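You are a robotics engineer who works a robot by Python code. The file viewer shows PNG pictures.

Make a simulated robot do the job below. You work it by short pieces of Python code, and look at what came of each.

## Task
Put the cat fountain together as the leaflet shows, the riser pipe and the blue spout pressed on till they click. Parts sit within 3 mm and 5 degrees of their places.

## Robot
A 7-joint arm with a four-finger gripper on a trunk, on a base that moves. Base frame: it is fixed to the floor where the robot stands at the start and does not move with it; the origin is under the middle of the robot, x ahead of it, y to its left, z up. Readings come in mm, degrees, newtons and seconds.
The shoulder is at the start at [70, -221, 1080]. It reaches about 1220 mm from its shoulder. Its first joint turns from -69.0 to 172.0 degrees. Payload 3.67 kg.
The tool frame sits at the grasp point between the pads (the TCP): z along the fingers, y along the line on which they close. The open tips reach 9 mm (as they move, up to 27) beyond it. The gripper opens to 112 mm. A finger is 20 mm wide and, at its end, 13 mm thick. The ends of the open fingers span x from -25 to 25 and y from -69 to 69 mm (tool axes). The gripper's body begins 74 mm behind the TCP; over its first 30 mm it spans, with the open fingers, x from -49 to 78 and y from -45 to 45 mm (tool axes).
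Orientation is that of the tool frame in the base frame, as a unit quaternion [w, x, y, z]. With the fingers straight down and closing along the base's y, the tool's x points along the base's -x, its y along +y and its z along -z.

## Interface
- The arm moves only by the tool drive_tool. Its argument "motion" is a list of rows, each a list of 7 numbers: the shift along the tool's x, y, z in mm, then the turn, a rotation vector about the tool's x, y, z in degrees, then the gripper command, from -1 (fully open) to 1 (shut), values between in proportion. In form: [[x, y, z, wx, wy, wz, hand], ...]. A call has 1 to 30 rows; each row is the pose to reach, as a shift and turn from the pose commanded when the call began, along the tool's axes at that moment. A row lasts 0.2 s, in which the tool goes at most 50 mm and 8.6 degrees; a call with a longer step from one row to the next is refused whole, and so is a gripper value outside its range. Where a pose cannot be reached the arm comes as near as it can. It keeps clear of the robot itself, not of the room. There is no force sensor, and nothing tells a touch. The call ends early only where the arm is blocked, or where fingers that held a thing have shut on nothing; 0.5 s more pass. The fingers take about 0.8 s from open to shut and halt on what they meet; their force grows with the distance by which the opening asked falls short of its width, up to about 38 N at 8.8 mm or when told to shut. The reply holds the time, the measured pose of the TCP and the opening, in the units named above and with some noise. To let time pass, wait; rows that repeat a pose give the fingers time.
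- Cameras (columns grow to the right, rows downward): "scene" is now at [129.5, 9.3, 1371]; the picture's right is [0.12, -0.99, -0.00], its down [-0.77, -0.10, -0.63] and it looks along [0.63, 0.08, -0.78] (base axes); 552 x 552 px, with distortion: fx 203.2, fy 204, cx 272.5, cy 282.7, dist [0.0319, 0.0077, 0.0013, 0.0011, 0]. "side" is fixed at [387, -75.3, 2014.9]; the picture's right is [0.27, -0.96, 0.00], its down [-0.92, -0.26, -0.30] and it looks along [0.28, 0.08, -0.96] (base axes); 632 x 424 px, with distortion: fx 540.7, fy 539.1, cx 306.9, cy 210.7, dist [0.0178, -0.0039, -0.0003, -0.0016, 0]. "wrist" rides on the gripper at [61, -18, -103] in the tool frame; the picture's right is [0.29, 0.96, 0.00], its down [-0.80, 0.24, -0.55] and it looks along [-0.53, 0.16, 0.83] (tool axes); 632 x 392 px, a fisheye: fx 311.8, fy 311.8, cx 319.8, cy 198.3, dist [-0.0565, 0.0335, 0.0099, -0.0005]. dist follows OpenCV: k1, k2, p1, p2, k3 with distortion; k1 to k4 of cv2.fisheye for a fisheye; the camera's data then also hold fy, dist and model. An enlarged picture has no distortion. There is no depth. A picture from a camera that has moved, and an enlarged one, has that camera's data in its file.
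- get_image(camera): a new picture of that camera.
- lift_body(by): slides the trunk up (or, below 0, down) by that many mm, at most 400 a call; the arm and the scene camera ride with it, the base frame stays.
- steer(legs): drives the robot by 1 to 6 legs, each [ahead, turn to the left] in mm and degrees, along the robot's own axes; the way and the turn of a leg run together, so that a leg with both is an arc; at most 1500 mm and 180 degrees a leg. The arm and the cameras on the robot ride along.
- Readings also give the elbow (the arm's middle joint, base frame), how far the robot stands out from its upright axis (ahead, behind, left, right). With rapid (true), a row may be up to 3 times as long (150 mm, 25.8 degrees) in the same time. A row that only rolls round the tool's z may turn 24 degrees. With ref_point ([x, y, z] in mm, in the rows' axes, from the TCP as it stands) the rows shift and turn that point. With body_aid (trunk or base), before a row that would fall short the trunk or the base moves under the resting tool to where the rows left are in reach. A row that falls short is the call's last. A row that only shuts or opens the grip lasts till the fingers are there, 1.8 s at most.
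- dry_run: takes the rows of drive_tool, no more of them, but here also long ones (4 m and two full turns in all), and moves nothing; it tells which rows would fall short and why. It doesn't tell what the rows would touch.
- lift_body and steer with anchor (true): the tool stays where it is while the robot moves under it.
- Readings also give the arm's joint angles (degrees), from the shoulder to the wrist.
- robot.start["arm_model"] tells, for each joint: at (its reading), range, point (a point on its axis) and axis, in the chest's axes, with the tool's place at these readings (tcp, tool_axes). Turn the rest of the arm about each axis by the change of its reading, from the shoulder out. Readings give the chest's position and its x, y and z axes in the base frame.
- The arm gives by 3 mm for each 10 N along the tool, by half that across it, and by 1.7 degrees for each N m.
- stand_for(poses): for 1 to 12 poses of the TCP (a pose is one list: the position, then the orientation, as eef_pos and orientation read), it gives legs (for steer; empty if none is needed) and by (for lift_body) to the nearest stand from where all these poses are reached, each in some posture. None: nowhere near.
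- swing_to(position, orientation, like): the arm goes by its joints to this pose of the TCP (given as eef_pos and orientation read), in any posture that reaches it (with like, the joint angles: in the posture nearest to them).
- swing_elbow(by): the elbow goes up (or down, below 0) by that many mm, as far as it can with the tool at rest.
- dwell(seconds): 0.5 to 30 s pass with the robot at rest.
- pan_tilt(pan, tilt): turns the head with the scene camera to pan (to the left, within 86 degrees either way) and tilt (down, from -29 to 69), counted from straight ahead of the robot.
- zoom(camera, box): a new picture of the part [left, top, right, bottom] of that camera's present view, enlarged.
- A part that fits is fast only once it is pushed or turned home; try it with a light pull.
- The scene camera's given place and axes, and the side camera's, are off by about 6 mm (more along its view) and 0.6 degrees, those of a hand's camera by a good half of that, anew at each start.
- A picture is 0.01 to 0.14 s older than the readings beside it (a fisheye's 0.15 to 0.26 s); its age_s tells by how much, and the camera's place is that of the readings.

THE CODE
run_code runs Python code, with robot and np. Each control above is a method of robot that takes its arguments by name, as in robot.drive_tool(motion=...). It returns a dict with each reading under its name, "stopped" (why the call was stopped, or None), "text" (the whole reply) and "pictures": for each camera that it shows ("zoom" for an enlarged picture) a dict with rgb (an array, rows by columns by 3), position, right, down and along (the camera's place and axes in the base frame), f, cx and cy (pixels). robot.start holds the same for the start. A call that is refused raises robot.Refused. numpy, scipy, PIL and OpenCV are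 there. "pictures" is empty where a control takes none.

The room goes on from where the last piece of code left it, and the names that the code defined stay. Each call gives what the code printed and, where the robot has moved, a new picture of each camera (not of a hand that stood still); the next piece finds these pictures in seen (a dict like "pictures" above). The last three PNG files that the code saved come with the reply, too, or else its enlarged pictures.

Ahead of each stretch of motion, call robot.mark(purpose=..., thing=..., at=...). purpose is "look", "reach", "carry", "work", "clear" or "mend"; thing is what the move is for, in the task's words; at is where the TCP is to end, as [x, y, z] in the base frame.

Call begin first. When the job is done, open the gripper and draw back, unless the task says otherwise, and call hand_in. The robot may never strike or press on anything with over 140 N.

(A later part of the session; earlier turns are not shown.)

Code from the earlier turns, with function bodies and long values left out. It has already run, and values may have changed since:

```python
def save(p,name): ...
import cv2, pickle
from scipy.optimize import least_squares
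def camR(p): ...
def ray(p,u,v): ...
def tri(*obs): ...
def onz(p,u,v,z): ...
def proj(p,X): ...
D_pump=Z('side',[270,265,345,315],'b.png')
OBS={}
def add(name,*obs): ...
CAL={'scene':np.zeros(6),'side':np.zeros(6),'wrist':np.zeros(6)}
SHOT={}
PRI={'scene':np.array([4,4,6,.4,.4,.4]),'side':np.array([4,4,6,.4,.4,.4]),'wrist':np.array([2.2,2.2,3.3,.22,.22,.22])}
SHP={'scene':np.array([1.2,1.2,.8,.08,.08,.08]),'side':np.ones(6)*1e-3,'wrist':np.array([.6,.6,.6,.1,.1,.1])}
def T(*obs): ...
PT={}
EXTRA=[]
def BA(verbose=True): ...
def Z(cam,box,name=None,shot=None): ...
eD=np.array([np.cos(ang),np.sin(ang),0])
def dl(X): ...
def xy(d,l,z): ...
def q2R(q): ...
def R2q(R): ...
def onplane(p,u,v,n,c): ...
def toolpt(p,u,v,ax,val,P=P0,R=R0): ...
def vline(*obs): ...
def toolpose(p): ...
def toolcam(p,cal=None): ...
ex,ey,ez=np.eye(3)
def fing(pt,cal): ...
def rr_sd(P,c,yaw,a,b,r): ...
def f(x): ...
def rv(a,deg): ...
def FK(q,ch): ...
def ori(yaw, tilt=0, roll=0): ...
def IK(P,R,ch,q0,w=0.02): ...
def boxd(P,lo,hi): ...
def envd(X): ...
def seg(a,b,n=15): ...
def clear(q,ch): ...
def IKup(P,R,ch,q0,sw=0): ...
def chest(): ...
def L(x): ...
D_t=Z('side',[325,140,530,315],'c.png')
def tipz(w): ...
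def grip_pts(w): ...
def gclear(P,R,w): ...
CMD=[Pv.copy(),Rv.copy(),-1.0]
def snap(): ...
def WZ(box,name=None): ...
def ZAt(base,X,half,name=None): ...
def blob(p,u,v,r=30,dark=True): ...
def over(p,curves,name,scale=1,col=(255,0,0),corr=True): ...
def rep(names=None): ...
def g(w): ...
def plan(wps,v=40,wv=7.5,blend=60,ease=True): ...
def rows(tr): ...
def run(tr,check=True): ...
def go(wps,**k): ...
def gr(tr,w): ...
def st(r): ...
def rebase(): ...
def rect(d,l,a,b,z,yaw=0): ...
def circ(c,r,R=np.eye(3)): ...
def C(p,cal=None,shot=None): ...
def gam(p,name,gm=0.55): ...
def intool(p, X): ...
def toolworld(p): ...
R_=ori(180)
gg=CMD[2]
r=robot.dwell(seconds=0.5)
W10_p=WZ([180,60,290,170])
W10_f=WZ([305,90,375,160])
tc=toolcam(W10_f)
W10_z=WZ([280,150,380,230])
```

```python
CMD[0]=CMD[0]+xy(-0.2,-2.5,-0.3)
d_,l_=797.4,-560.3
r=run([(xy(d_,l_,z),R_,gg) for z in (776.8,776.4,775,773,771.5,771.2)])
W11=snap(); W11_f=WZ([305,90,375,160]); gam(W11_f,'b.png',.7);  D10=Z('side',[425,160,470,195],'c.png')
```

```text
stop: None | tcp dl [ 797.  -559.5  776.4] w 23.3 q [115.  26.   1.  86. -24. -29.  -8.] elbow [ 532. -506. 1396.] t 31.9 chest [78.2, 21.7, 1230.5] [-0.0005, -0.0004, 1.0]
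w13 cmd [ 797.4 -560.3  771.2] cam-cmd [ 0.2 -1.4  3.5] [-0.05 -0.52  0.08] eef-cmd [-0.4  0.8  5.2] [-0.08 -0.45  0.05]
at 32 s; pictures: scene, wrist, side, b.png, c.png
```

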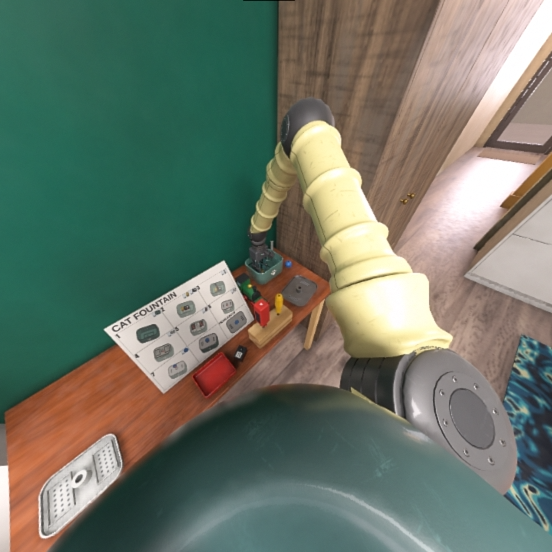

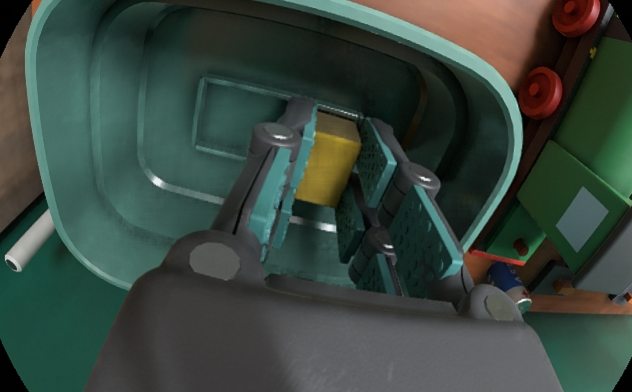

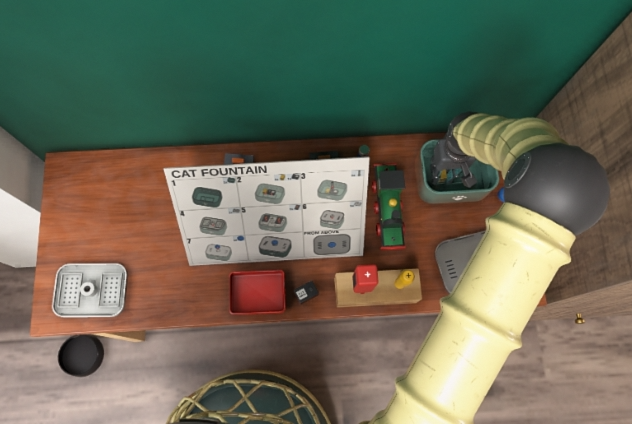

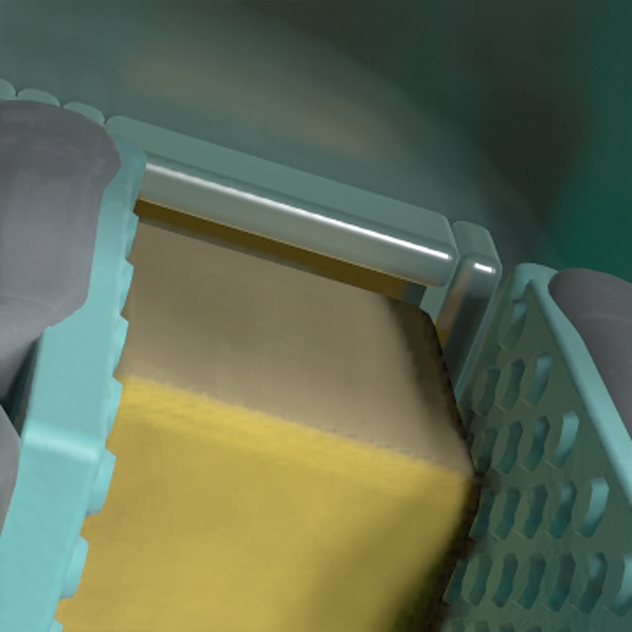

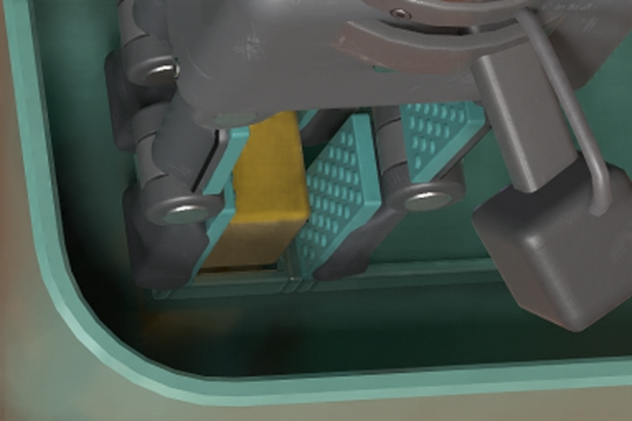

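```python
tc=toolcam(W11_f); print(onplane(tc,457,235,ez,48),onplane(tc,105,120,ez,50),onplane(tc,454,271,ez,43.3))
r=run([(xy(d_+a,l_+b,z),R_,gg) for a,b,z in [(0,0,774),(-.4,-.4,774),(-.8,-.8,773.8),(-1.2,-1.2,773.6),(-1.2,-1.2,773),(-1.0,-1.0,772.5)]])
W11=snap(); W11_f=WZ([305,90,375,160]); gam(W11_f,'b.png',.7);  D10=Z('side',[425,160,470,195],'c.png')
```

```text
[18.9  12.42 48.  ] [ 18.82 -11.87  50.  ] [17.91 12.06 43.3 ]
stop: None | tcp dl [ 796.4 -559.6  771.5] w 23.3 q [115.  26.   1.  86. -24. -29.  -8.] elbow [ 533. -509. 1396.] t 33.4 chest [77.6, 22.5, 1230.7] [0.0006, -0.0006, 1.0]
w14 cmd [ 796.4 -561.3  772.5] cam-cmd [ 0.8 -0.  -3. ] [ 0.13 -0.54  0.05] eef-cmd [ 0.   1.7 -1. ] [ 0.26 -0.51  0.05]
at 33 s; pictures: scene, wrist, side, b.png, c.png
```

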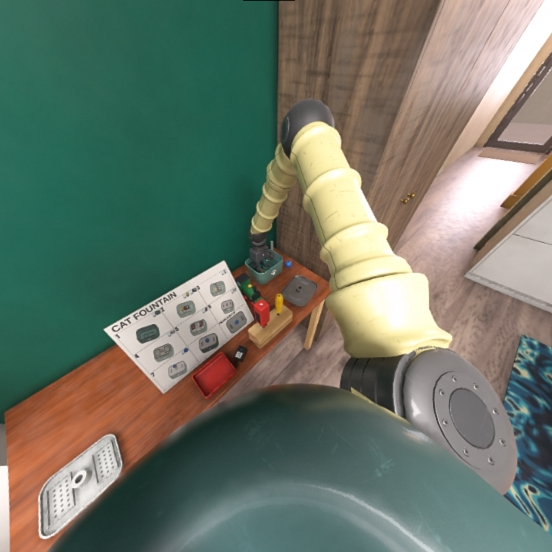

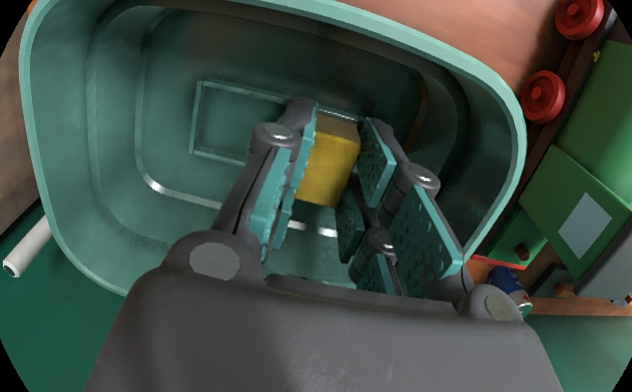

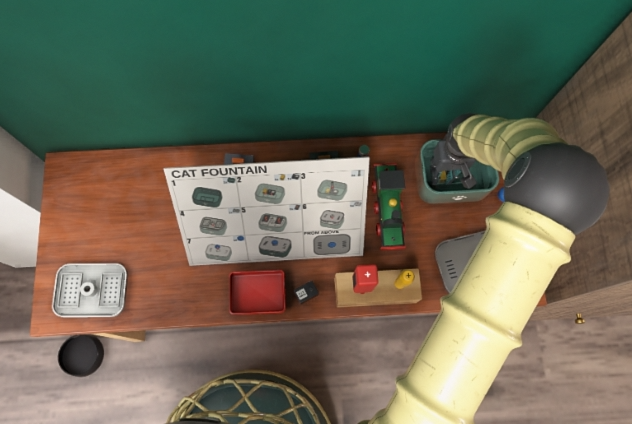

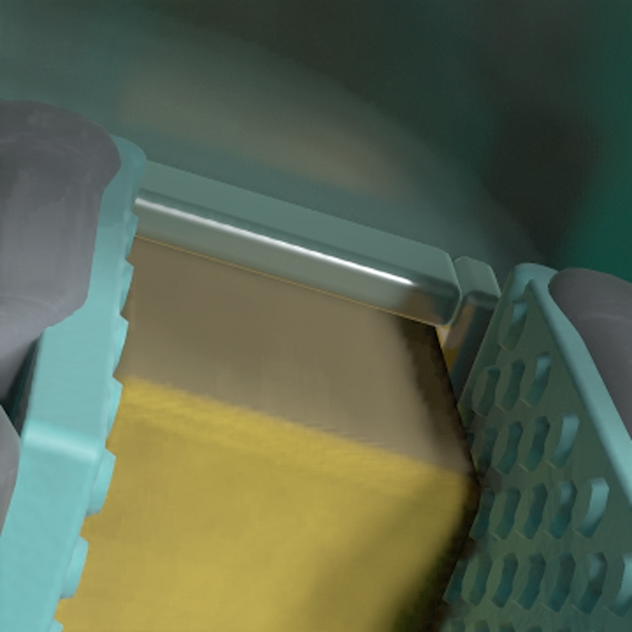

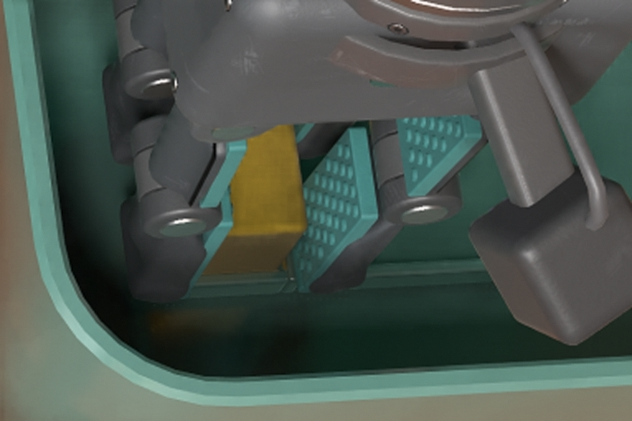

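```python
robot.mark(purpose='carry',thing='yellow sponge',at=L(xy(796.6,-561,768)))
r=run(gr([(xy(796.6,-561.2,770.3),R_,gg),(xy(796.6,-561.2,769),R_,gg)],33))
W12=snap(); W12_f=WZ([245,60,425,240]); gam(W12_f,'a.png',.7)
pc=np.array([dl(onz(C(D_pump),*uv,PT['label0'][2])) for uv in [(198,211),(354,127),(414,239),(257,323)]]); print(pc,pc.mean(0)); e=pc[1]+pc[2]-pc[0]-pc[3]; print(np.degrees(np.arctan2(e[1],e[0])),np.linalg.norm(e)/2)
print('red tray',dl(onz(C(D_pump),122,80,745)),dl(onz(C(D_pump),131,360,745)))
print('driver',[dl(onz(C(D_t),*uv,942)) for uv in [(146,303),(196,302),(198,342),(148,343)]])
```

```text
stop: None | tcp dl [ 795.4 -560.6  767.9] w 33.2 q [115.  26.   1.  86. -24. -29.  -8.] elbow [ 538. -507. 1390.] t 34.3 chest [77.4, 22.3, 1230.7] [0.0004, -0.0007, 1.0]
w15 cmd [ 796.6 -561.2  769. ] cam-cmd [-0.4 -0.8 -0.5] [-0.2  -0.14  0.07] eef-cmd [-1.2  0.6 -1.1] [-0.23  0.04  0.05]
[[ 529.51 -177.98  747.48]
 [ 550.46 -222.78  747.48]
 [ 518.25 -237.51  747.48]
 [ 497.64 -192.68  747.48]] [ 523.97 -207.74  747.48]
-65.1221648887186 49.39977601809612
red tray [ 567.92 -158.49  745.  ] [ 489.83 -157.36  745.  ]
driver [array([ 541.77, -309.62,  942.  ]), array([ 540.19, -351.41,  942.  ]), array([ 506.66, -349.84,  942.  ]), array([ 508.23, -308.43,  942.  ])]
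at 34 s; pictures: scene, wrist, side, a.png
```

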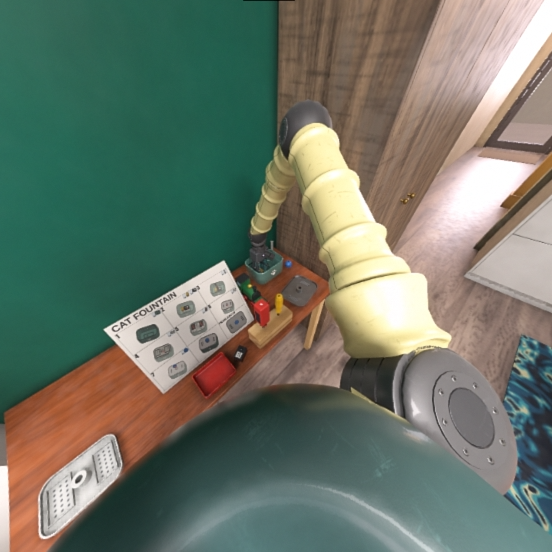

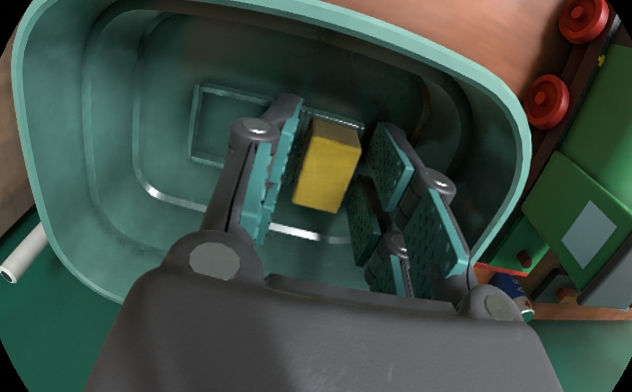

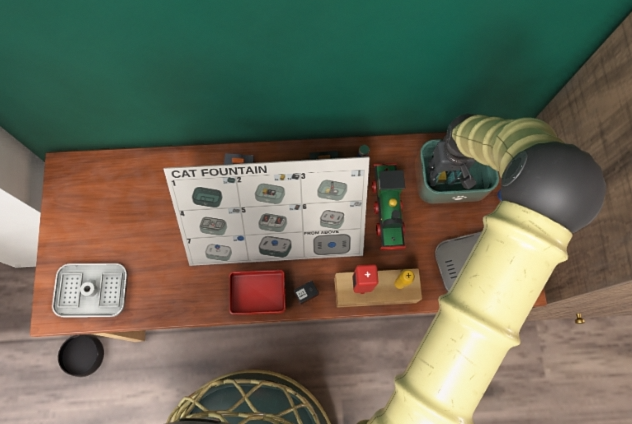

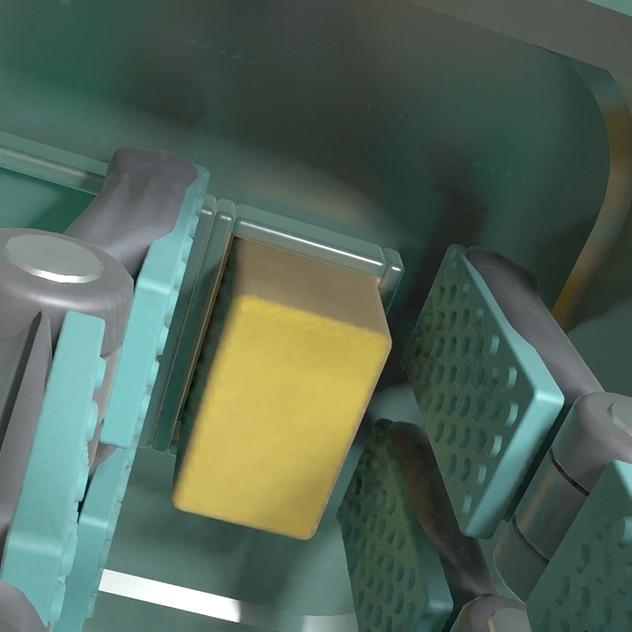

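```python
def minclear(tr,extra=None):
    o={}
    for P,R,gg in tr:
        pts=grip_pts(56*(1-gg))
        if extra is not None: pts=np.vstack([pts,extra])
        for k,v in envd(pts@R.T+P).items(): o[k]=min(o.get(k,1e9),round(float(v.min())))
        for k,v in envd((P-R[:,2]*221)[None]).items(): o['w_'+k]=min(o.get('w_'+k,1e9),round(float(v.min()-45)))
    return o
def settle(): st(robot.dwell(seconds=0.5)); return snap()
Rg=ori(114.9); Pg=xy(524,-207.7,759)
tr=plan([(xy(796.6,-561.2,800),ori(180),33),(xy(790,-558,890),ori(178),36),(xy(630,-440,1000),ori(150),46),(xy(560,-225,1000),ori(122),48),(xy(524,-207.7,910),Rg),(xy(524,-207.7,800),Rg)],v=46,blend=50)
print(len(tr),minclear(tr))
robot.mark(purpose='reach',thing='pump',at=L(Pg))
r=run(tr); W13=settle(); W13_z=ZAt(W13,xy(524,-207.7,745),85); gam(W13_z,'a.png',.7);
```

```text
18 {'wall': 85, 'cab': 202, 'leaf': 62, 'drv': 27, 'w_wall': 89, 'w_cab': 202, 'w_leaf': 171, 'w_drv': 76}
stop: None | tcp dl [ 524.6 -209.4  797.9] w 47.3 q [125.  -5.   8. 135.  18.  10.  49.] elbow [ 571. -236. 1498.] t 38.3 chest [77.4, 23.0, 1230.2] [0.0005, -0.0001, 1.0]
stop: None | tcp dl [ 524.2 -209.6  798.2] w 47.3 q [125.  -5.   8. 135.  18.  10.  49.] elbow [ 571. -237. 1500.] t 38.8 chest [77.1, 22.9, 1230.2] [0.0002, -0.0003, 1.0]
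w16 cmd [ 524.  -207.7  800. ] cam-cmd [ 0.2 -1.6 -1. ] [ 0.11 -0.06  0.08] eef-cmd [ 0.2 -1.9 -1.8] [ 0.16  0.01 -0.01]
at 39 s; pictures: scene, wrist, side, a.png
```

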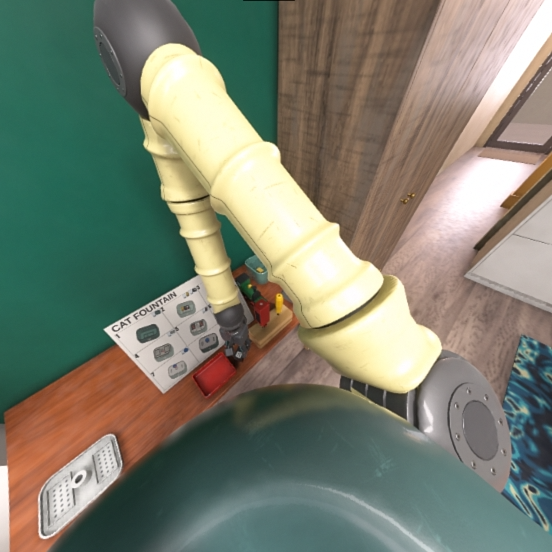

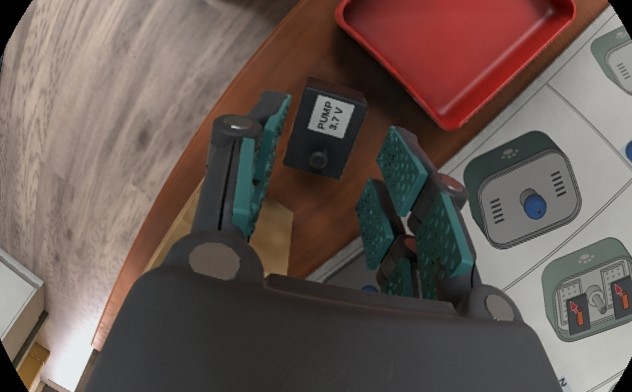

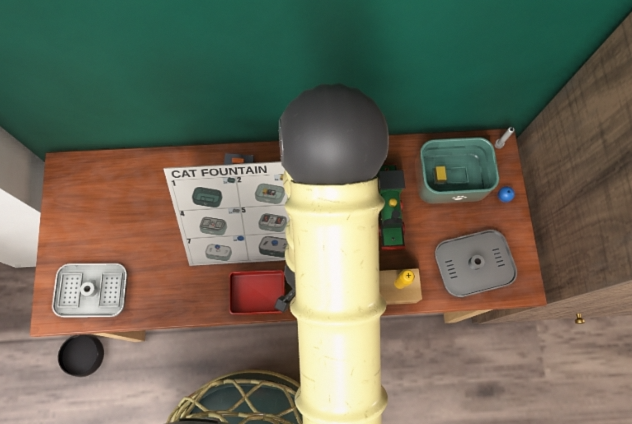

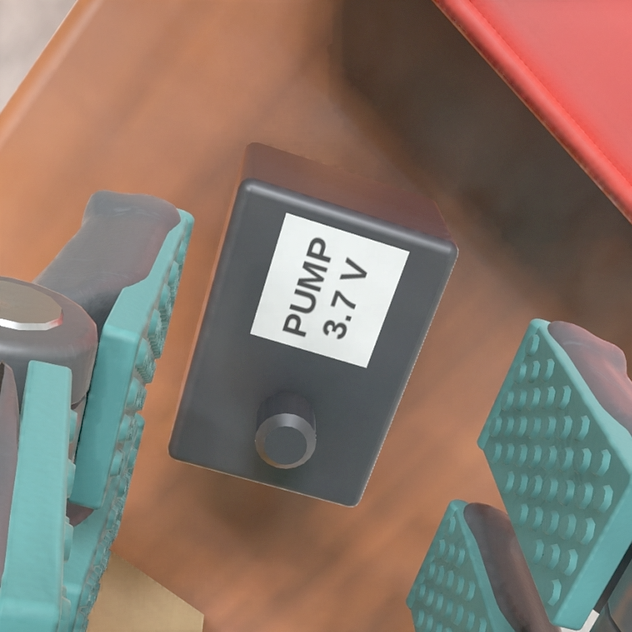

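```python
import inspect
STALE={'w2':1.5,'w6':2.0,'w7':5,'w9':5}
def BA(verbose=False):
    names=list(OBS); cams=list(CAL); shots={}
    for n in names:
        for p,u,v in OBS[n]: shots[p['shot']]=p['cam']
    sl=list(shots)
    x0=np.concatenate([CAL[c] for c in cams]+[SHOT.get(s,np.zeros(6)) for s in sl]+[PT[n] if n in PT else T(*OBS[n])[0] for n in names])
    def un(x):
        cal={c:x[6*i:6*i+6] for i,c in enumerate(cams)}; k=6*len(cams)
        sh={s:x[k+6*i:k+6*i+6] for i,s in enumerate(sl)}; k+=6*len(sl)
        return cal,sh,{n:x[k+3*i:k+3*i+3] for i,n in enumerate(names)}
    def f(x):
        cal,sh,pt=un(x); r=[cal[c]/PRI[c] for c in cams]+[sh[s]/SHP[shots[s]]/np.r_[[STALE.get(s,1)]*3,[min(2,STALE.get(s,1))]*3] for s in sl]; cache={}
        for n in names:
            for p,u,v in OBS[n]:
                if id(p) not in cache: cache[id(p)]=C(p,cal,sh)
                r.append((proj(cache[id(p)],pt[n])[0]-[u,v])/p.get('sig',1.0))
        for g_ in EXTRA: r.append(np.atleast_1d(g_(pt,cal)))
        return np.concatenate(r)
    s=least_squares(f,x0,x_scale='jac',max_nfev=8)
    cal,sh,pt=un(s.x); CAL.update(cal); SHOT.update(sh); PT.update(pt)
    print('cost',s.cost,len(s.fun)-len(s.x)); print(CAL); print({k:v for k,v in SHOT.items() if k[0]=='w'})
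add('pkFR',(W10_p,198,160)); add('pkBR',(W10_p,170,524)); add('pkFL',(W10_f,480,293)); W10_p['sig']=2; W10_f['sig']=3
add('label0',(W13_z,366,367.5)); add('label1',(W13_z,250.5,333.5)); add('label2',(W13_z,286.5,212)); add('label3',(W13_z,409.5,251.5)); add('nozzle',(W13_z,284.5,445))
BA(); rep(['label0','label1','label2','label3','nozzle','pkFR','pkBR','pkFL','pkBL','pkFp','pipe_top','spout_hole'])
zt_=PT['label0'][2]
pc=np.array([dl(onz(C(W13_z),*uv,zt_-.3)) for uv in [(460,246),(357,508),(167,458),(242,176)]]); print(pc,pc.mean(0)); e=pc[1]+pc[2]-pc[0]-pc[3]; print(np.degrees(np.arctan2(e[1],e[0])),np.linalg.norm(e)/2,np.linalg.norm(pc[1]-pc[2]))
e=dl(PT['label0']+PT['label1']-PT['label2']-PT['label3']); print(np.degrees(np.arctan2(e[1],e[0])))
print('tool',dl(toolworld(W13)[0]),'pump in tool',intool(W13,xy(*pc.mean(0))),'nozzle',intool(W13,PT['nozzle']),[intool(W13,PT['label%d'%i]) for i in range(4)])
```

```text
cost 45.42645195922107 163
{'scene': array([-0.2 ,  0.69, 12.56, -0.07, -0.55,  0.19]), 'side': array([ 0.35,  1.16,  4.4 , -0.41,  0.19,  0.21]), 'wrist': array([-2.8 ,  1.79, -3.57, -0.02, -0.  , -0.15]), 'stA': array([ 0.79,  0.45, -0.03,  0.  ,  0.  , -0.04]), 'stB': array([-0.18,  0.06,  0.09, -0.  , -0.  ,  0.03])}
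{'w0': array([-0.04,  0.02, -0.02,  0.09,  0.02, -0.02]), 'w1': array([-0.35, -0.32,  0.69, -0.  ,  0.02,  0.02]), 'w2': array([ 0.75,  0.73, -0.09,  0.02, -0.03, -0.05]), 'w6': array([-0.3 , -1.24,  1.29, -0.08, -0.05, -0.04]), 'w7': array([ 0.45,  2.1 ,  0.68,  0.03,  0.  , -0.07]), 'w9': array([-0.  ,  0.02,  3.71, -0.12,  0.05,  0.14]), 'w16': array([ 0.38,  0.49, -0.36,  0.02, -0.01,  0.03]), 'w12': array([-0.37, -0.3 , -0.5 , -0.04,  0.  ,  0.08])}
label0 [ 532.4 -202.8  749.3] [1.0, 1.1, 0.4]
label1 [ 514.6 -211.   749.3] [0.4, 0.8, 0.4]
label2 [ 506.3 -193.1  749.3] [1.5, 0.4, 0.8]
label3 [ 524.1 -184.8  749.3] [0.4, 0.2, 0.3]
nozzle [ 528.8 -218.6  758.2] [1.1, 0.9, 1.0]
pkFR [ 780.3 -629.4  731.1] [0.5, 1.7, 1.1, 1.4]
pkBR [ 820.6 -629.3  731.1] [1.0, 0.7, 0.8, 1.1]
pkFL [ 779.6 -548.8  731.1] [0.9, 1.0, 4.1]
pkBL [ 820.6 -549.   731.1] [0.4, 0.3]
pkFp [ 779.2 -578.5  731.1] [0.5, 2.2]
pipe_top [ 882.4 -729.3  809.4] [0.4, 1.0, 0.7, 1.6]
spout_hole [ 744.9 -723.8  743.3] [1.2, 0.9, 0.2, 0.4, 0.9, 0.9]
[[ 529.38 -179.21  749.01]
 [ 549.76 -222.95  749.01]
 [ 518.5  -237.58  749.01]
 [ 498.02 -193.59  749.01]] [ 523.91 -208.33  749.01]
-65.0253132318942 48.382925908143385 34.513601538885304
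-65.12346184149914
tool [ 524.77 -208.94  798.69] pump in tool [ 0.84 -0.63 49.69] nozzle [-10.51  -0.53  40.53] [array([ 2.27,  9.41, 49.41]), array([  2.34, -10.2 ,  49.38]), array([ 22.08, -10.2 ,  49.36]), array([22.03,  9.51, 49.44])]
at 39 s; pictures: none, as the robot has not moved
```

```python
CMD[0]=toolworld(W13)[0].copy()
Pg=xy(523.9,-208.3,759.5)
robot.mark(purpose='reach',thing='pump',at=L(Pg))
tr=plan([(Pg,Rg)],v=18); tr=gr(tr+[tr[-1]],22)
r=run(tr); W14=snap(); W14_z=WZ([245,60,425,240]); gam(W14_z,'a.png',.7);
```

```text
stop: None | tcp dl [ 524.3 -206.4  758. ] w 36.2 q [120.  -6.   7. 132.  14.  13.  54.] elbow [ 594. -231. 1456.] t 40.5 chest [77.1, 23.0, 1230.2] [0.0002, -0.0002, 1.0]
w17 cmd [ 523.9 -208.3  759.5] cam-cmd [ 0.6  2.  -0.3] [ 0.18 -0.03  0.05] eef-cmd [ 0.4  1.9 -1.5] [ 0.16  0.01 -0.01]
at 41 s; pictures: scene, wrist, side, a.png
```

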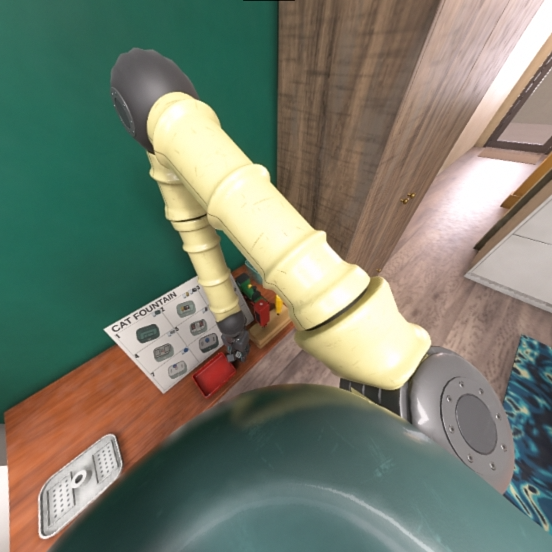

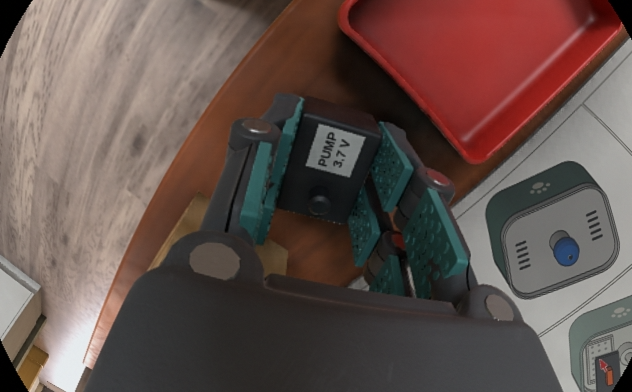

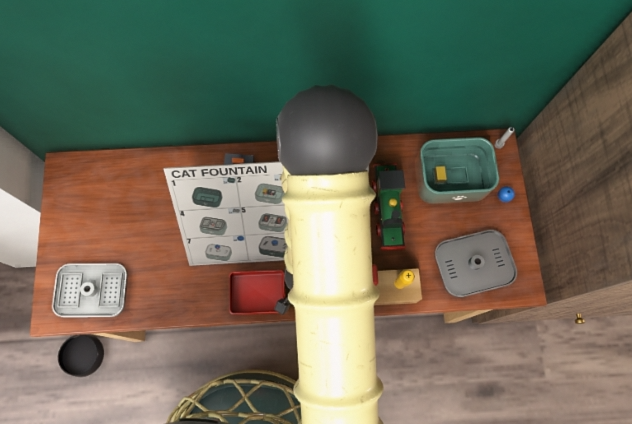

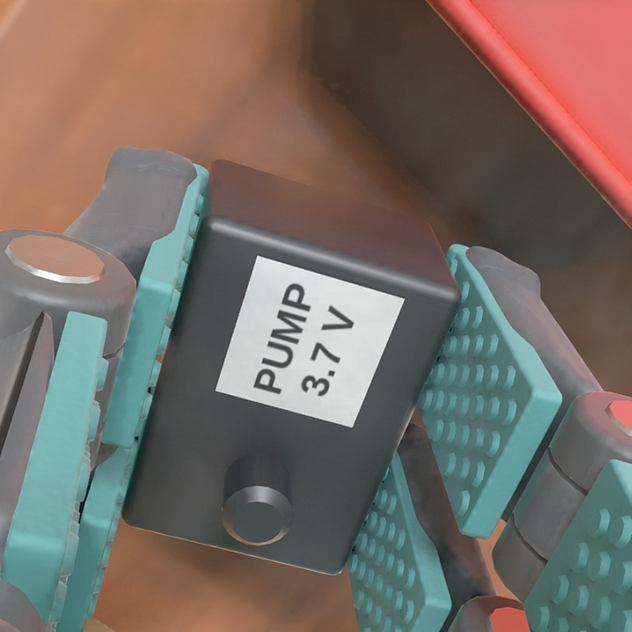

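```python
def labelpose(p,uvs):
    tc=toolcam(p); M=np.array([[-1,1,0],[-1,-1,0],[1,-1,0],[1,1,0]])*9.85
    s=least_squares(lambda x:(proj(tc,x[:3]+M@rv(ez,x[3]).T)-np.array(uvs)).ravel(),[11,0,10,0]); return s.x,s.fun
x,e=labelpose(W14_z,[(353.5,428),(215.5,392),(256.5,255.5),(405,298.5)]); print(x,e)
pcx=x[0]-11.35; pcy=x[1]-0.25; print(pcx,pcy)
Rp=ori(270); Pp=xy(800.2,-604,780)-Rp@np.array([pcx,pcy,0]); print(dl(Pp))
pumppts=np.array([[a*25,b*18,39] for a in (-1,1) for b in (-1,1)])
tr=plan([(xy(524,-208,830),Rg),(xy(565,-225,1012),ori(140)),(xy(630,-440,1012),ori(190)),(Pp+[0,0,130]-12*eD,ori(262)),(Pp+[0,0,70],Rp),(Pp,Rp)],v=44,wv=8.3,blend=50)
print(len(tr),minclear(tr,pumppts))
robot.mark(purpose='carry',thing='pump',at=L(Pp-[0,0,18]))
r=run(tr); W15=settle(); W15_z=WZ([245,60,425,240]); gam(W15_z,'a.png',.7); W15_f=WZ([285,70,400,150]); gam(W15_f,'b.png',.7); S15=Z('scene',[240,238,290,288],'c.png',shot='s15')
```

```text
[10.59  0.61  9.94 -0.45] [-0.03 -0.16 -0.24 -0.21 -0.08  0.43  0.33 -0.1 ]
-0.7570405232615922 0.3580087851437209
[ 800.56 -604.76  780.  ]
25 {'wall': 84, 'cab': 113, 'leaf': 62, 'drv': 28, 'w_wall': 84, 'w_cab': 158, 'w_leaf': 169, 'w_drv': 65}
stop: stopped in row 4: the held thing left the tool; the commanded pose is now the measured one | tcp dl [ 541.8 -211.9  898.3] w 22.4 q [140.  -6.   7. 138.  11.  -1.  48.] elbow [ 493. -211. 1597.] t 41.8 chest [79.5, 22.4, 1229.7] [0.0009, 0.0001, 1.0]
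clock: 41.8
eef_pos: [581.3, -24.5, 898.3]
orientation: [0.002, 0.315, 0.949, 0.0]
gripper_width: 22.4
joint angles: [139.5, -6.5, 7.1, 137.7, 10.6, -1.2, 48.0]
elbow: [534.7, -39.5, 1596.9]
joints allow a turn about the tool's z of: [150.0, -310.0]
trunk travel left (down, up): [-678.0, 162.0]
robot x, y, heading: [78.0, 23.6, 12.3]
stands out: [541.0, 280.0, 300.0, 300.0]
chest position: [79.5, 22.4, 1229.7]
chest axes: [[0.9772, 0.2125, -0.0009], [-0.2125, 0.9772, 0.0001], [0.0009, 0.0001, 1.0]]
head pan, tilt: [-37.9, 48.1]
stopped in row 4: the held thing left the tool; the commanded pose is now the measured one
Traceback (most recent call last):
  File "code52", line 11, in <module>
    r=run(tr); W15=settle(); W15_z=WZ([245,60,425,240]); gam(W15_z,'a.png',.7); W15_f=WZ([285,70,400,150]); gam(W15_f,'b.png',.7); S15=Z('scene',[240,238,290,288],'c.png',shot='s15')
  File "code27", line 29, in run
    if r['stopped']: print(r['text']); raise RuntimeError('stopped')
                                       ^^^^^^^^^^^^^^^^^^^^^^^^^^^^^
RuntimeError: stopped
at 42 s; pictures: scene, wrist, side
```

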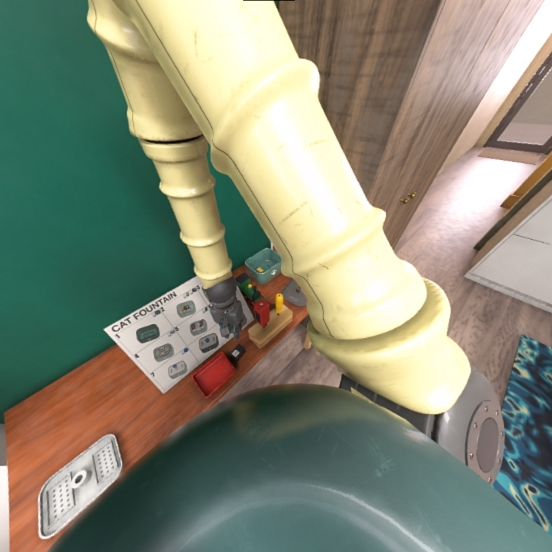

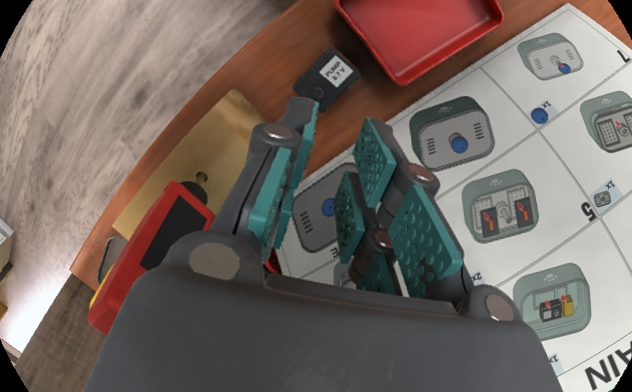

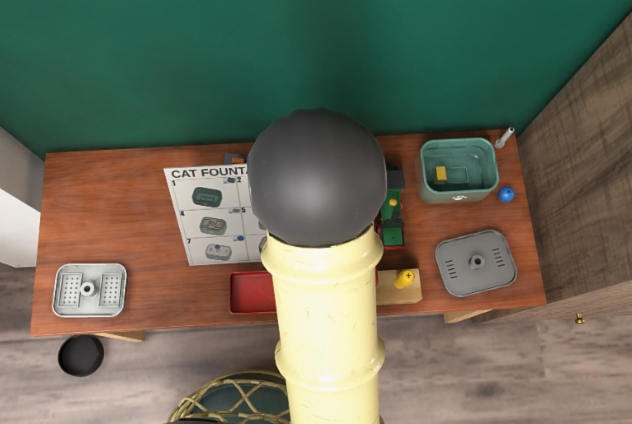

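```python
CMD[2]=g(22); W16=settle(); rebase(); W16_z=WZ([280,35,380,135]); gam(W16_z,'a.png',.7); S16=Z('scene',[215,330,260,375],'b.png',shot='s16'); W16_k=WZ([240,80,480,310],'c.png')
```

```text
stop: None | tcp dl [ 541.8 -213.3  898.7] w 22.4 q [140.  -6.   7. 138.  11.  -1.  48.] elbow [ 493. -211. 1597.] t 42.3 chest [78.0, 22.0, 1229.2] [0.0002, -0.0002, 1.0]
w18 cmd [ 800.6 -604.8  780. ] cam-cmd [-258.9  392.8  117.4] [   0.42   -0.39 -145.62] eef-cmd [-258.8  391.5  118.7] [   0.18   -0.25 -145.78]
at 42 s; pictures: scene, wrist, side, a.png, b.png, c.png
```

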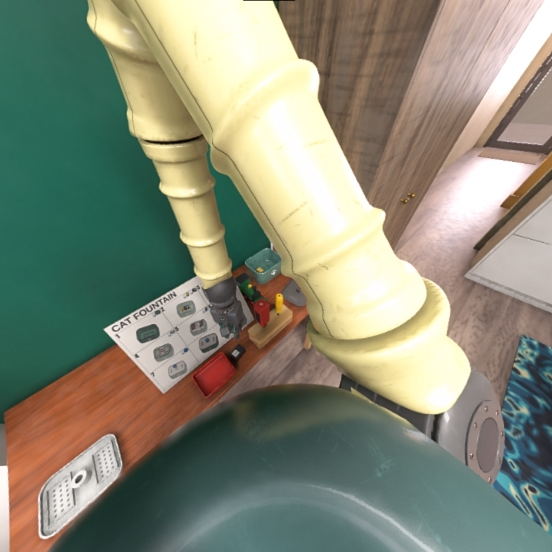

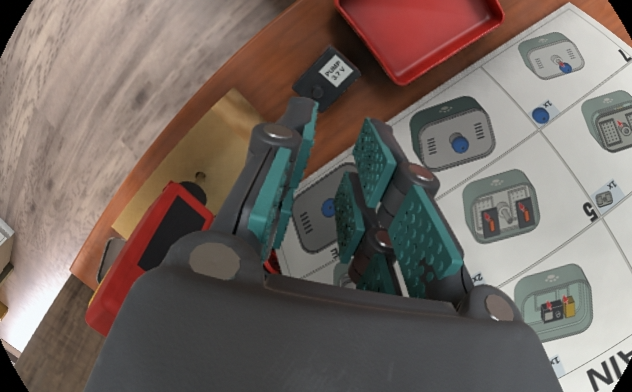

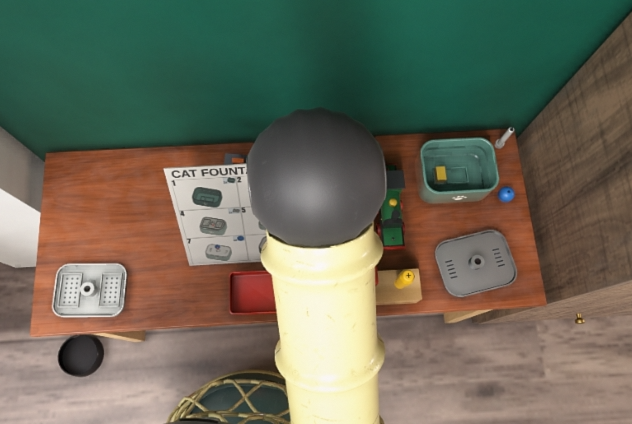

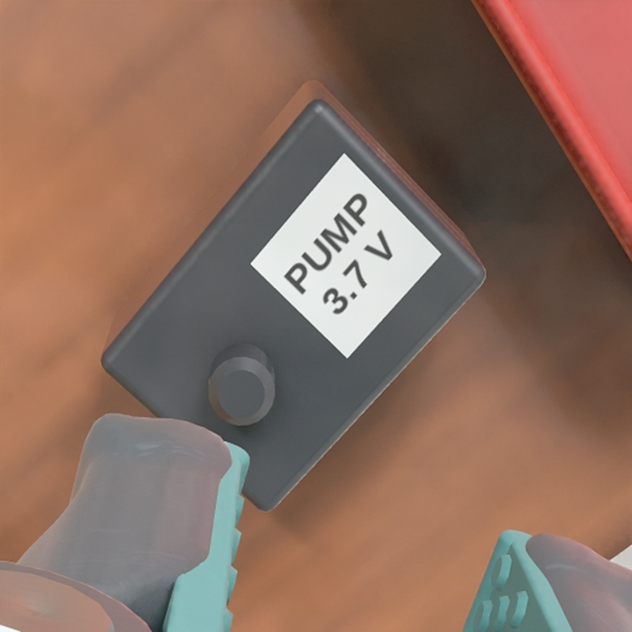

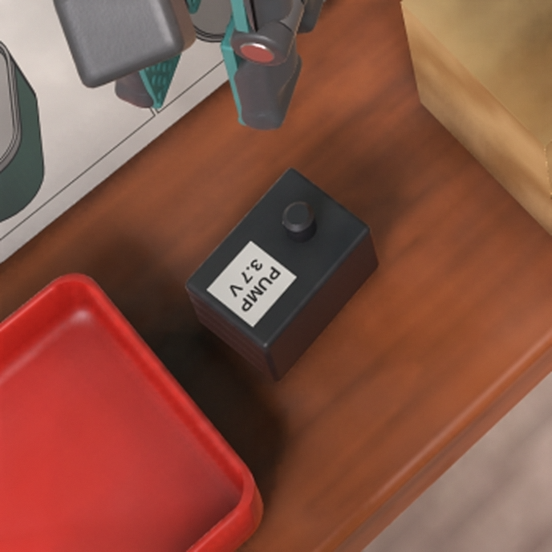

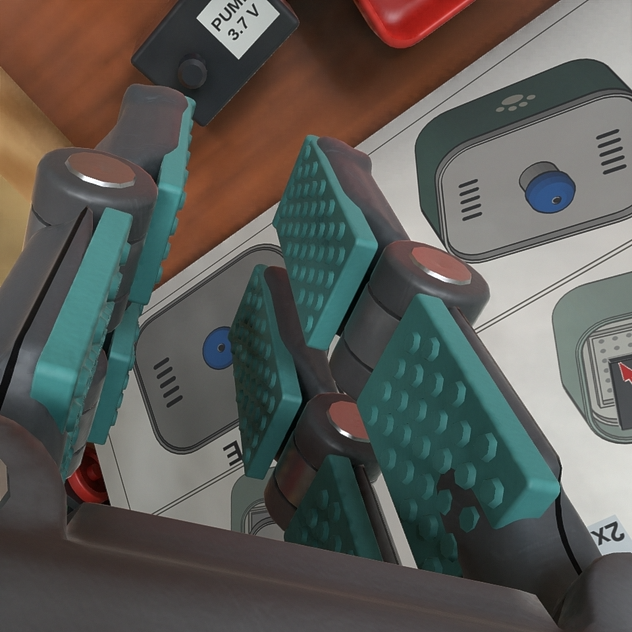

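```python
lab=np.array([dl(onz(C(W16_z),*uv,749.3)) for uv in [(347,358.5),(250.5,263),(345,153),(442,254.5)]]); print(lab,lab.mean(0))
e=lab[0]+lab[1]-lab[2]-lab[3]; print(np.degrees(np.arctan2(e[1],e[0])),np.linalg.norm(e)/2)
print([round(56*(1-t[2]),1) for t in tr]); print([np.round(dl(t[0])) for t in tr[:6]])
```

```text
[[ 545.3  -200.4   749.3 ]
 [ 525.7  -203.32  749.3 ]
 [ 522.76 -183.81  749.3 ]
 [ 542.29 -180.81  749.3 ]] [ 534.01 -192.08  749.3 ]
-81.36481840761623 19.771996705017905
[22.0, 22.0, 22.0, 22.0, 22.0, 22.0, 22.0, 22.0, 22.0, 22.0, 22.0, 22.0, 22.0, 22.0, 22.0, 22.0, 22.0, 22.0, 22.0, 22.0, 22.0, 22.0, 22.0, 22.0, 22.0]
[array([ 524., -208.,  781.]), array([ 526., -209.,  825.]), array([ 533., -212.,  867.]), array([ 542., -215.,  909.]), array([ 551., -219.,  952.]), array([ 562., -229.,  992.])]
at 42 s; pictures: none, as the robot has not moved
```

```python
Rg=ori(98.6); Pg=xy(535.6,-203.3,756.8)
robot.mark(purpose='mend',thing='pump',at=L(Pg))
tr=plan([(Pg+[0,0,55],Rg,49),(Pg+[0,0,8],Rg),(Pg,Rg)],v=30,blend=20); tr=tr+[tr[-1]]
r=run(tr); W17=snap(); W17_z=WZ([245,60,425,240]); gam(W17_z,'a.png',.7);
```

```text
stop: None | tcp dl [ 535.  -200.1  755.6] w 50.0 q [120.  -4.   8. 131.  23.  12.  60.] elbow [ 596. -243. 1455.] t 44.3 chest [77.9, 22.2, 1229.2] [0.0002, 0.0, 1.0]
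w19 cmd [ 535.6 -203.3  756.8] cam-cmd [-1.5  0.3 -0.5] [ 0.13  0.19 -0.2 ] eef-cmd [-0.6  3.2 -1.2] [ 0.09  0.07 -0.07]
at 44 s; pictures: scene, wrist, side, a.png
```

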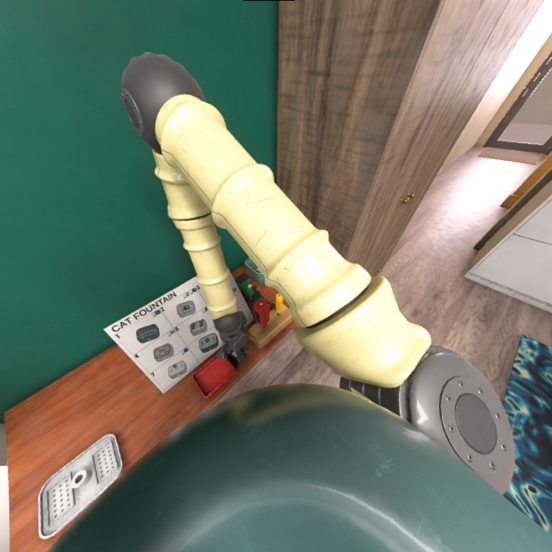

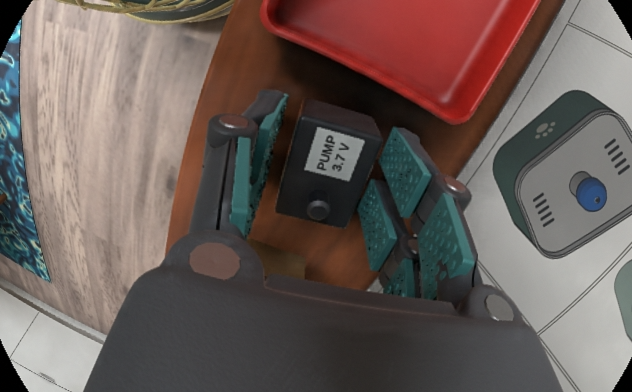

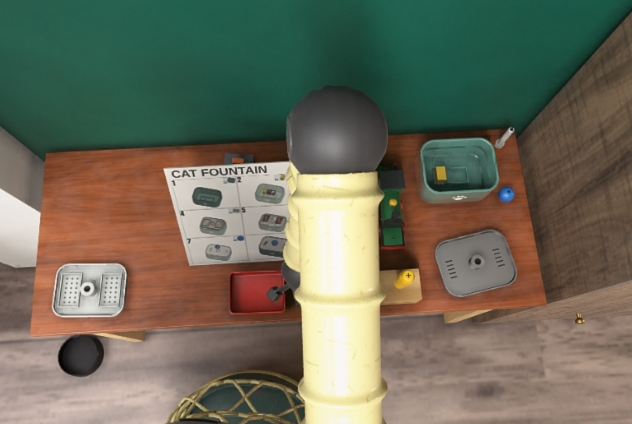

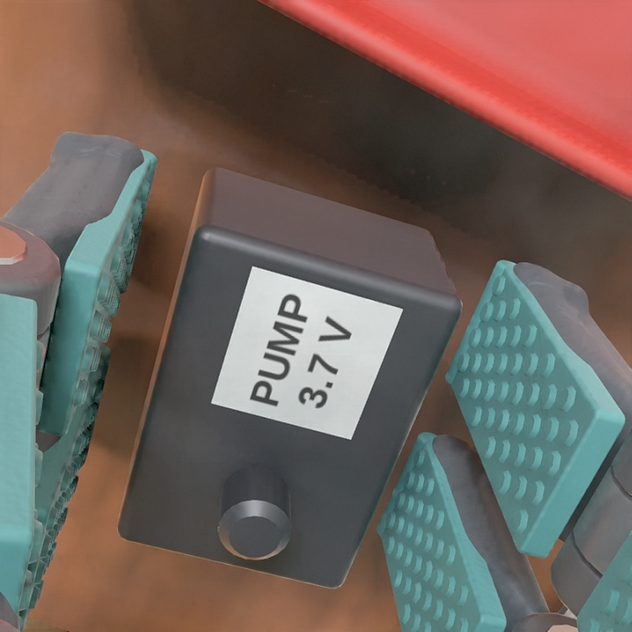

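```python
def labelauto(p):
    gimg=np.asarray(p['rgb']).astype(np.uint8).min(2); m=(gimg>0.55*np.percentile(gimg[250:440,210:410],90)).astype(np.uint8)
    cs,_=cv2.findContours(m,cv2.RETR_EXTERNAL,cv2.CHAIN_APPROX_NONE); c=[c for c in cs if cv2.pointPolygonTest(c,(308.,350.),False)>0][0]
    q=cv2.approxPolyDP(c,10,True)[:,0].astype(np.float32); q=cv2.cornerSubPix(gimg,q.copy(),(5,5),(-1,-1),(3,30,.01))
    return np.array([q[np.argmin(np.linalg.norm(q-t,axis=1))] for t in [(353.5,428),(215.5,392),(256.5,255.5),(405,298.5)]])
print(labelpose(W17_z,labelauto(W17_z)))
r=run(gr(gr([],0),0)); W18=snap(); W18_z=WZ([245,60,425,240]); print(labelpose(W18_z,labelauto(W18_z)))
r=run([(Pg+[0,0,z],Rg,1.0) for z in (3,8,13,16)]); W18=snap(); W18_z=WZ([245,60,425,240]); gam(W18_z,'a.png',.7); print(labelpose(W18_z,labelauto(W18_z)))
```

```text
(array([10.  ,  0.2 ,  7.67, -0.3 ]), array([-0.07, -0.25, -0.13, -0.01, -0.08,  0.21,  0.27,  0.03]))
stop: None | tcp dl [ 535.3 -200.6  756. ] w 35.9 q [120.  -4.   8. 131.  23.  12.  60.] elbow [ 597. -245. 1453.] t 45.0 chest [78.0, 21.9, 1229.2] [0.0003, -0.0002, 1.0]
w20 cmd [ 535.6 -203.3  756.8] cam-cmd [-1.2 -0.2 -0.2] [ 0.17  0.21 -0.2 ] eef-cmd [-0.3  2.7 -0.8] [ 0.26  0.22 -0.07]
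(array([9.65, 0.5 , 7.36, 0.01]), array([ 0.12, -0.22, -0.15, -0.04, -0.07,  0.07,  0.11,  0.17]))
stop: None | tcp dl [ 534.5 -202.9  773.6] w 35.9 q [122.  -4.   8. 132.  24.  11.  60.] elbow [ 589. -241. 1471.] t 46.2 chest [78.0, 22.1, 1229.2] [0.0002, 0.0, 1.0]
w21 cmd [ 535.6 -203.3  772.8] cam-cmd [ 0.   0.1 -0.2] [ 0.19  0.2  -0.17] eef-cmd [-1.1  0.4  0.8] [ 0.26  0.22 -0.07]
(array([ 9.64,  0.52,  7.36, -0.01]), array([ 0.13, -0.26, -0.25, -0.06, -0.04,  0.17,  0.15,  0.12]))
at 46 s; pictures: scene, wrist, side, a.png
```

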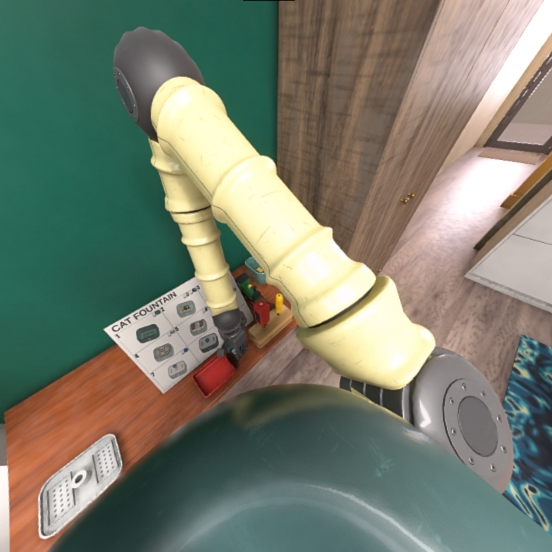

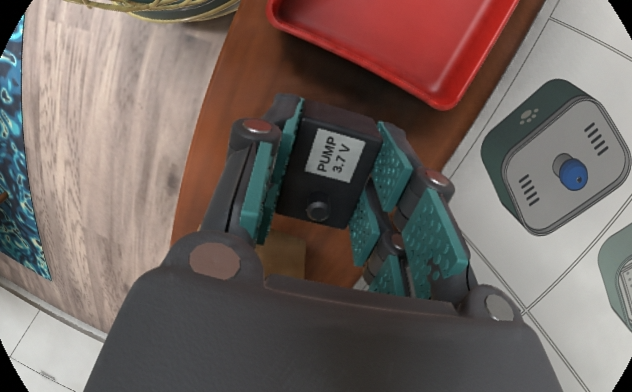

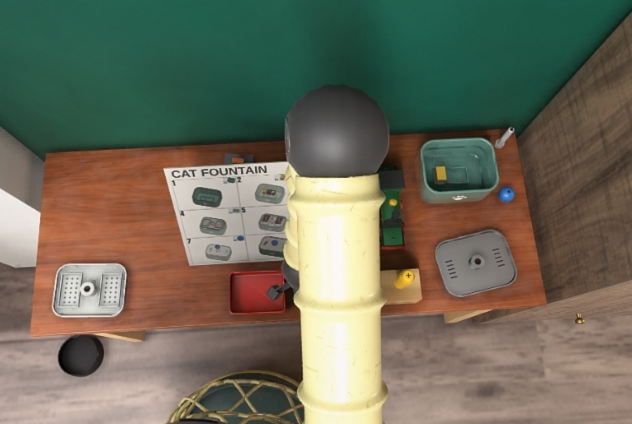

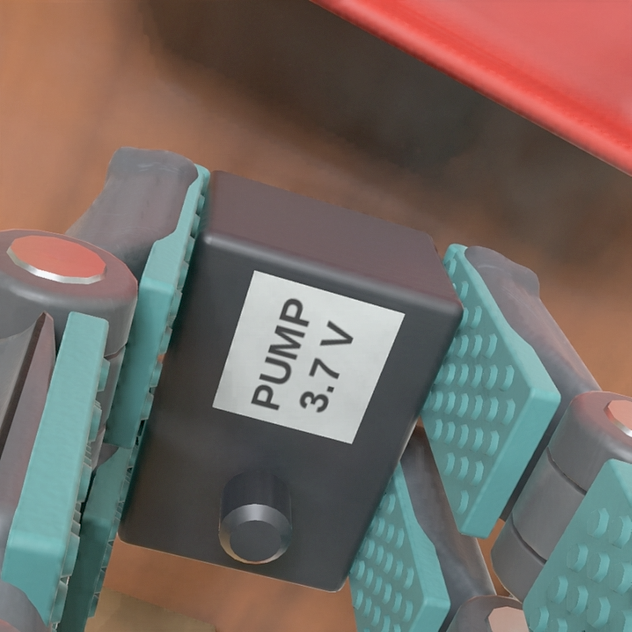

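```python
pcx=9.64-11.35; pcy=0.52-0.25
Rp=ori(270); Pp=xy(800.2,-604,774)-Rp@np.array([pcx,pcy,0]); print(dl(Pp))
tr=plan([(xy(537,-204,830),ori(104)),(xy(570,-225,1008),ori(140)),(xy(630,-440,1008),ori(195)),(Pp+[0,0,130]-12*eD,ori(262)),(Pp+[0,0,70],Rp),(Pp+[0,0,3],Rp)],v=37,wv=8.3,blend=50)
tr+=[(Pp,Rp,1.0)]
print(len(tr),minclear(tr,pumppts))
robot.mark(purpose='carry',thing='pump',at=L(Pp-[0,0,15]))
r=run(tr); W15=settle(); W15_z=WZ([245,60,425,240]); gam(W15_z,'a.png',.7); W15_f=WZ([285,70,400,150]); gam(W15_f,'b.png',.7); S15=Z('scene',[240,238,290,288],'c.png',shot='s15'); print(labelpose(W15_z,labelauto(W15_z)))
```

```text
[ 800.47 -605.71  774.  ]
27 {'wall': 85, 'cab': 112, 'leaf': 60, 'drv': 24, 'w_wall': 85, 'w_cab': 157, 'w_leaf': 164, 'w_drv': 74}
stop: None | tcp dl [ 801.  -605.7  772. ] w 35.9 q [111.  40.  18.  81. -52. -41. -85.] elbow [ 471. -604. 1345.] t 52.0 chest [78.7, 21.6, 1230.2] [0.0006, -0.0007, 1.0]
stop: None | tcp dl [ 800.9 -605.7  772.1] w 35.9 q [111.  40.  18.  81. -52. -41. -85.] elbow [ 469. -605. 1346.] t 52.5 chest [78.7, 21.6, 1230.2] [0.0005, -0.0007, 1.0]
w22 cmd [ 800.5 -605.7  774. ] cam-cmd [ 1.1  0.2 -2.9] [ 0.1   0.32 -0.05] eef-cmd [ 0.4 -0.  -1.9] [ 0.05  0.32 -0.15]
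(array([ 6.13,  1.19, 16.  , -3.61]), array([-5.89, -2.64,  3.81, -3.19, -7.84,  4.6 ,  9.86,  0.76]))
at 52 s; pictures: scene, wrist, side, a.png, b.png, c.png
```

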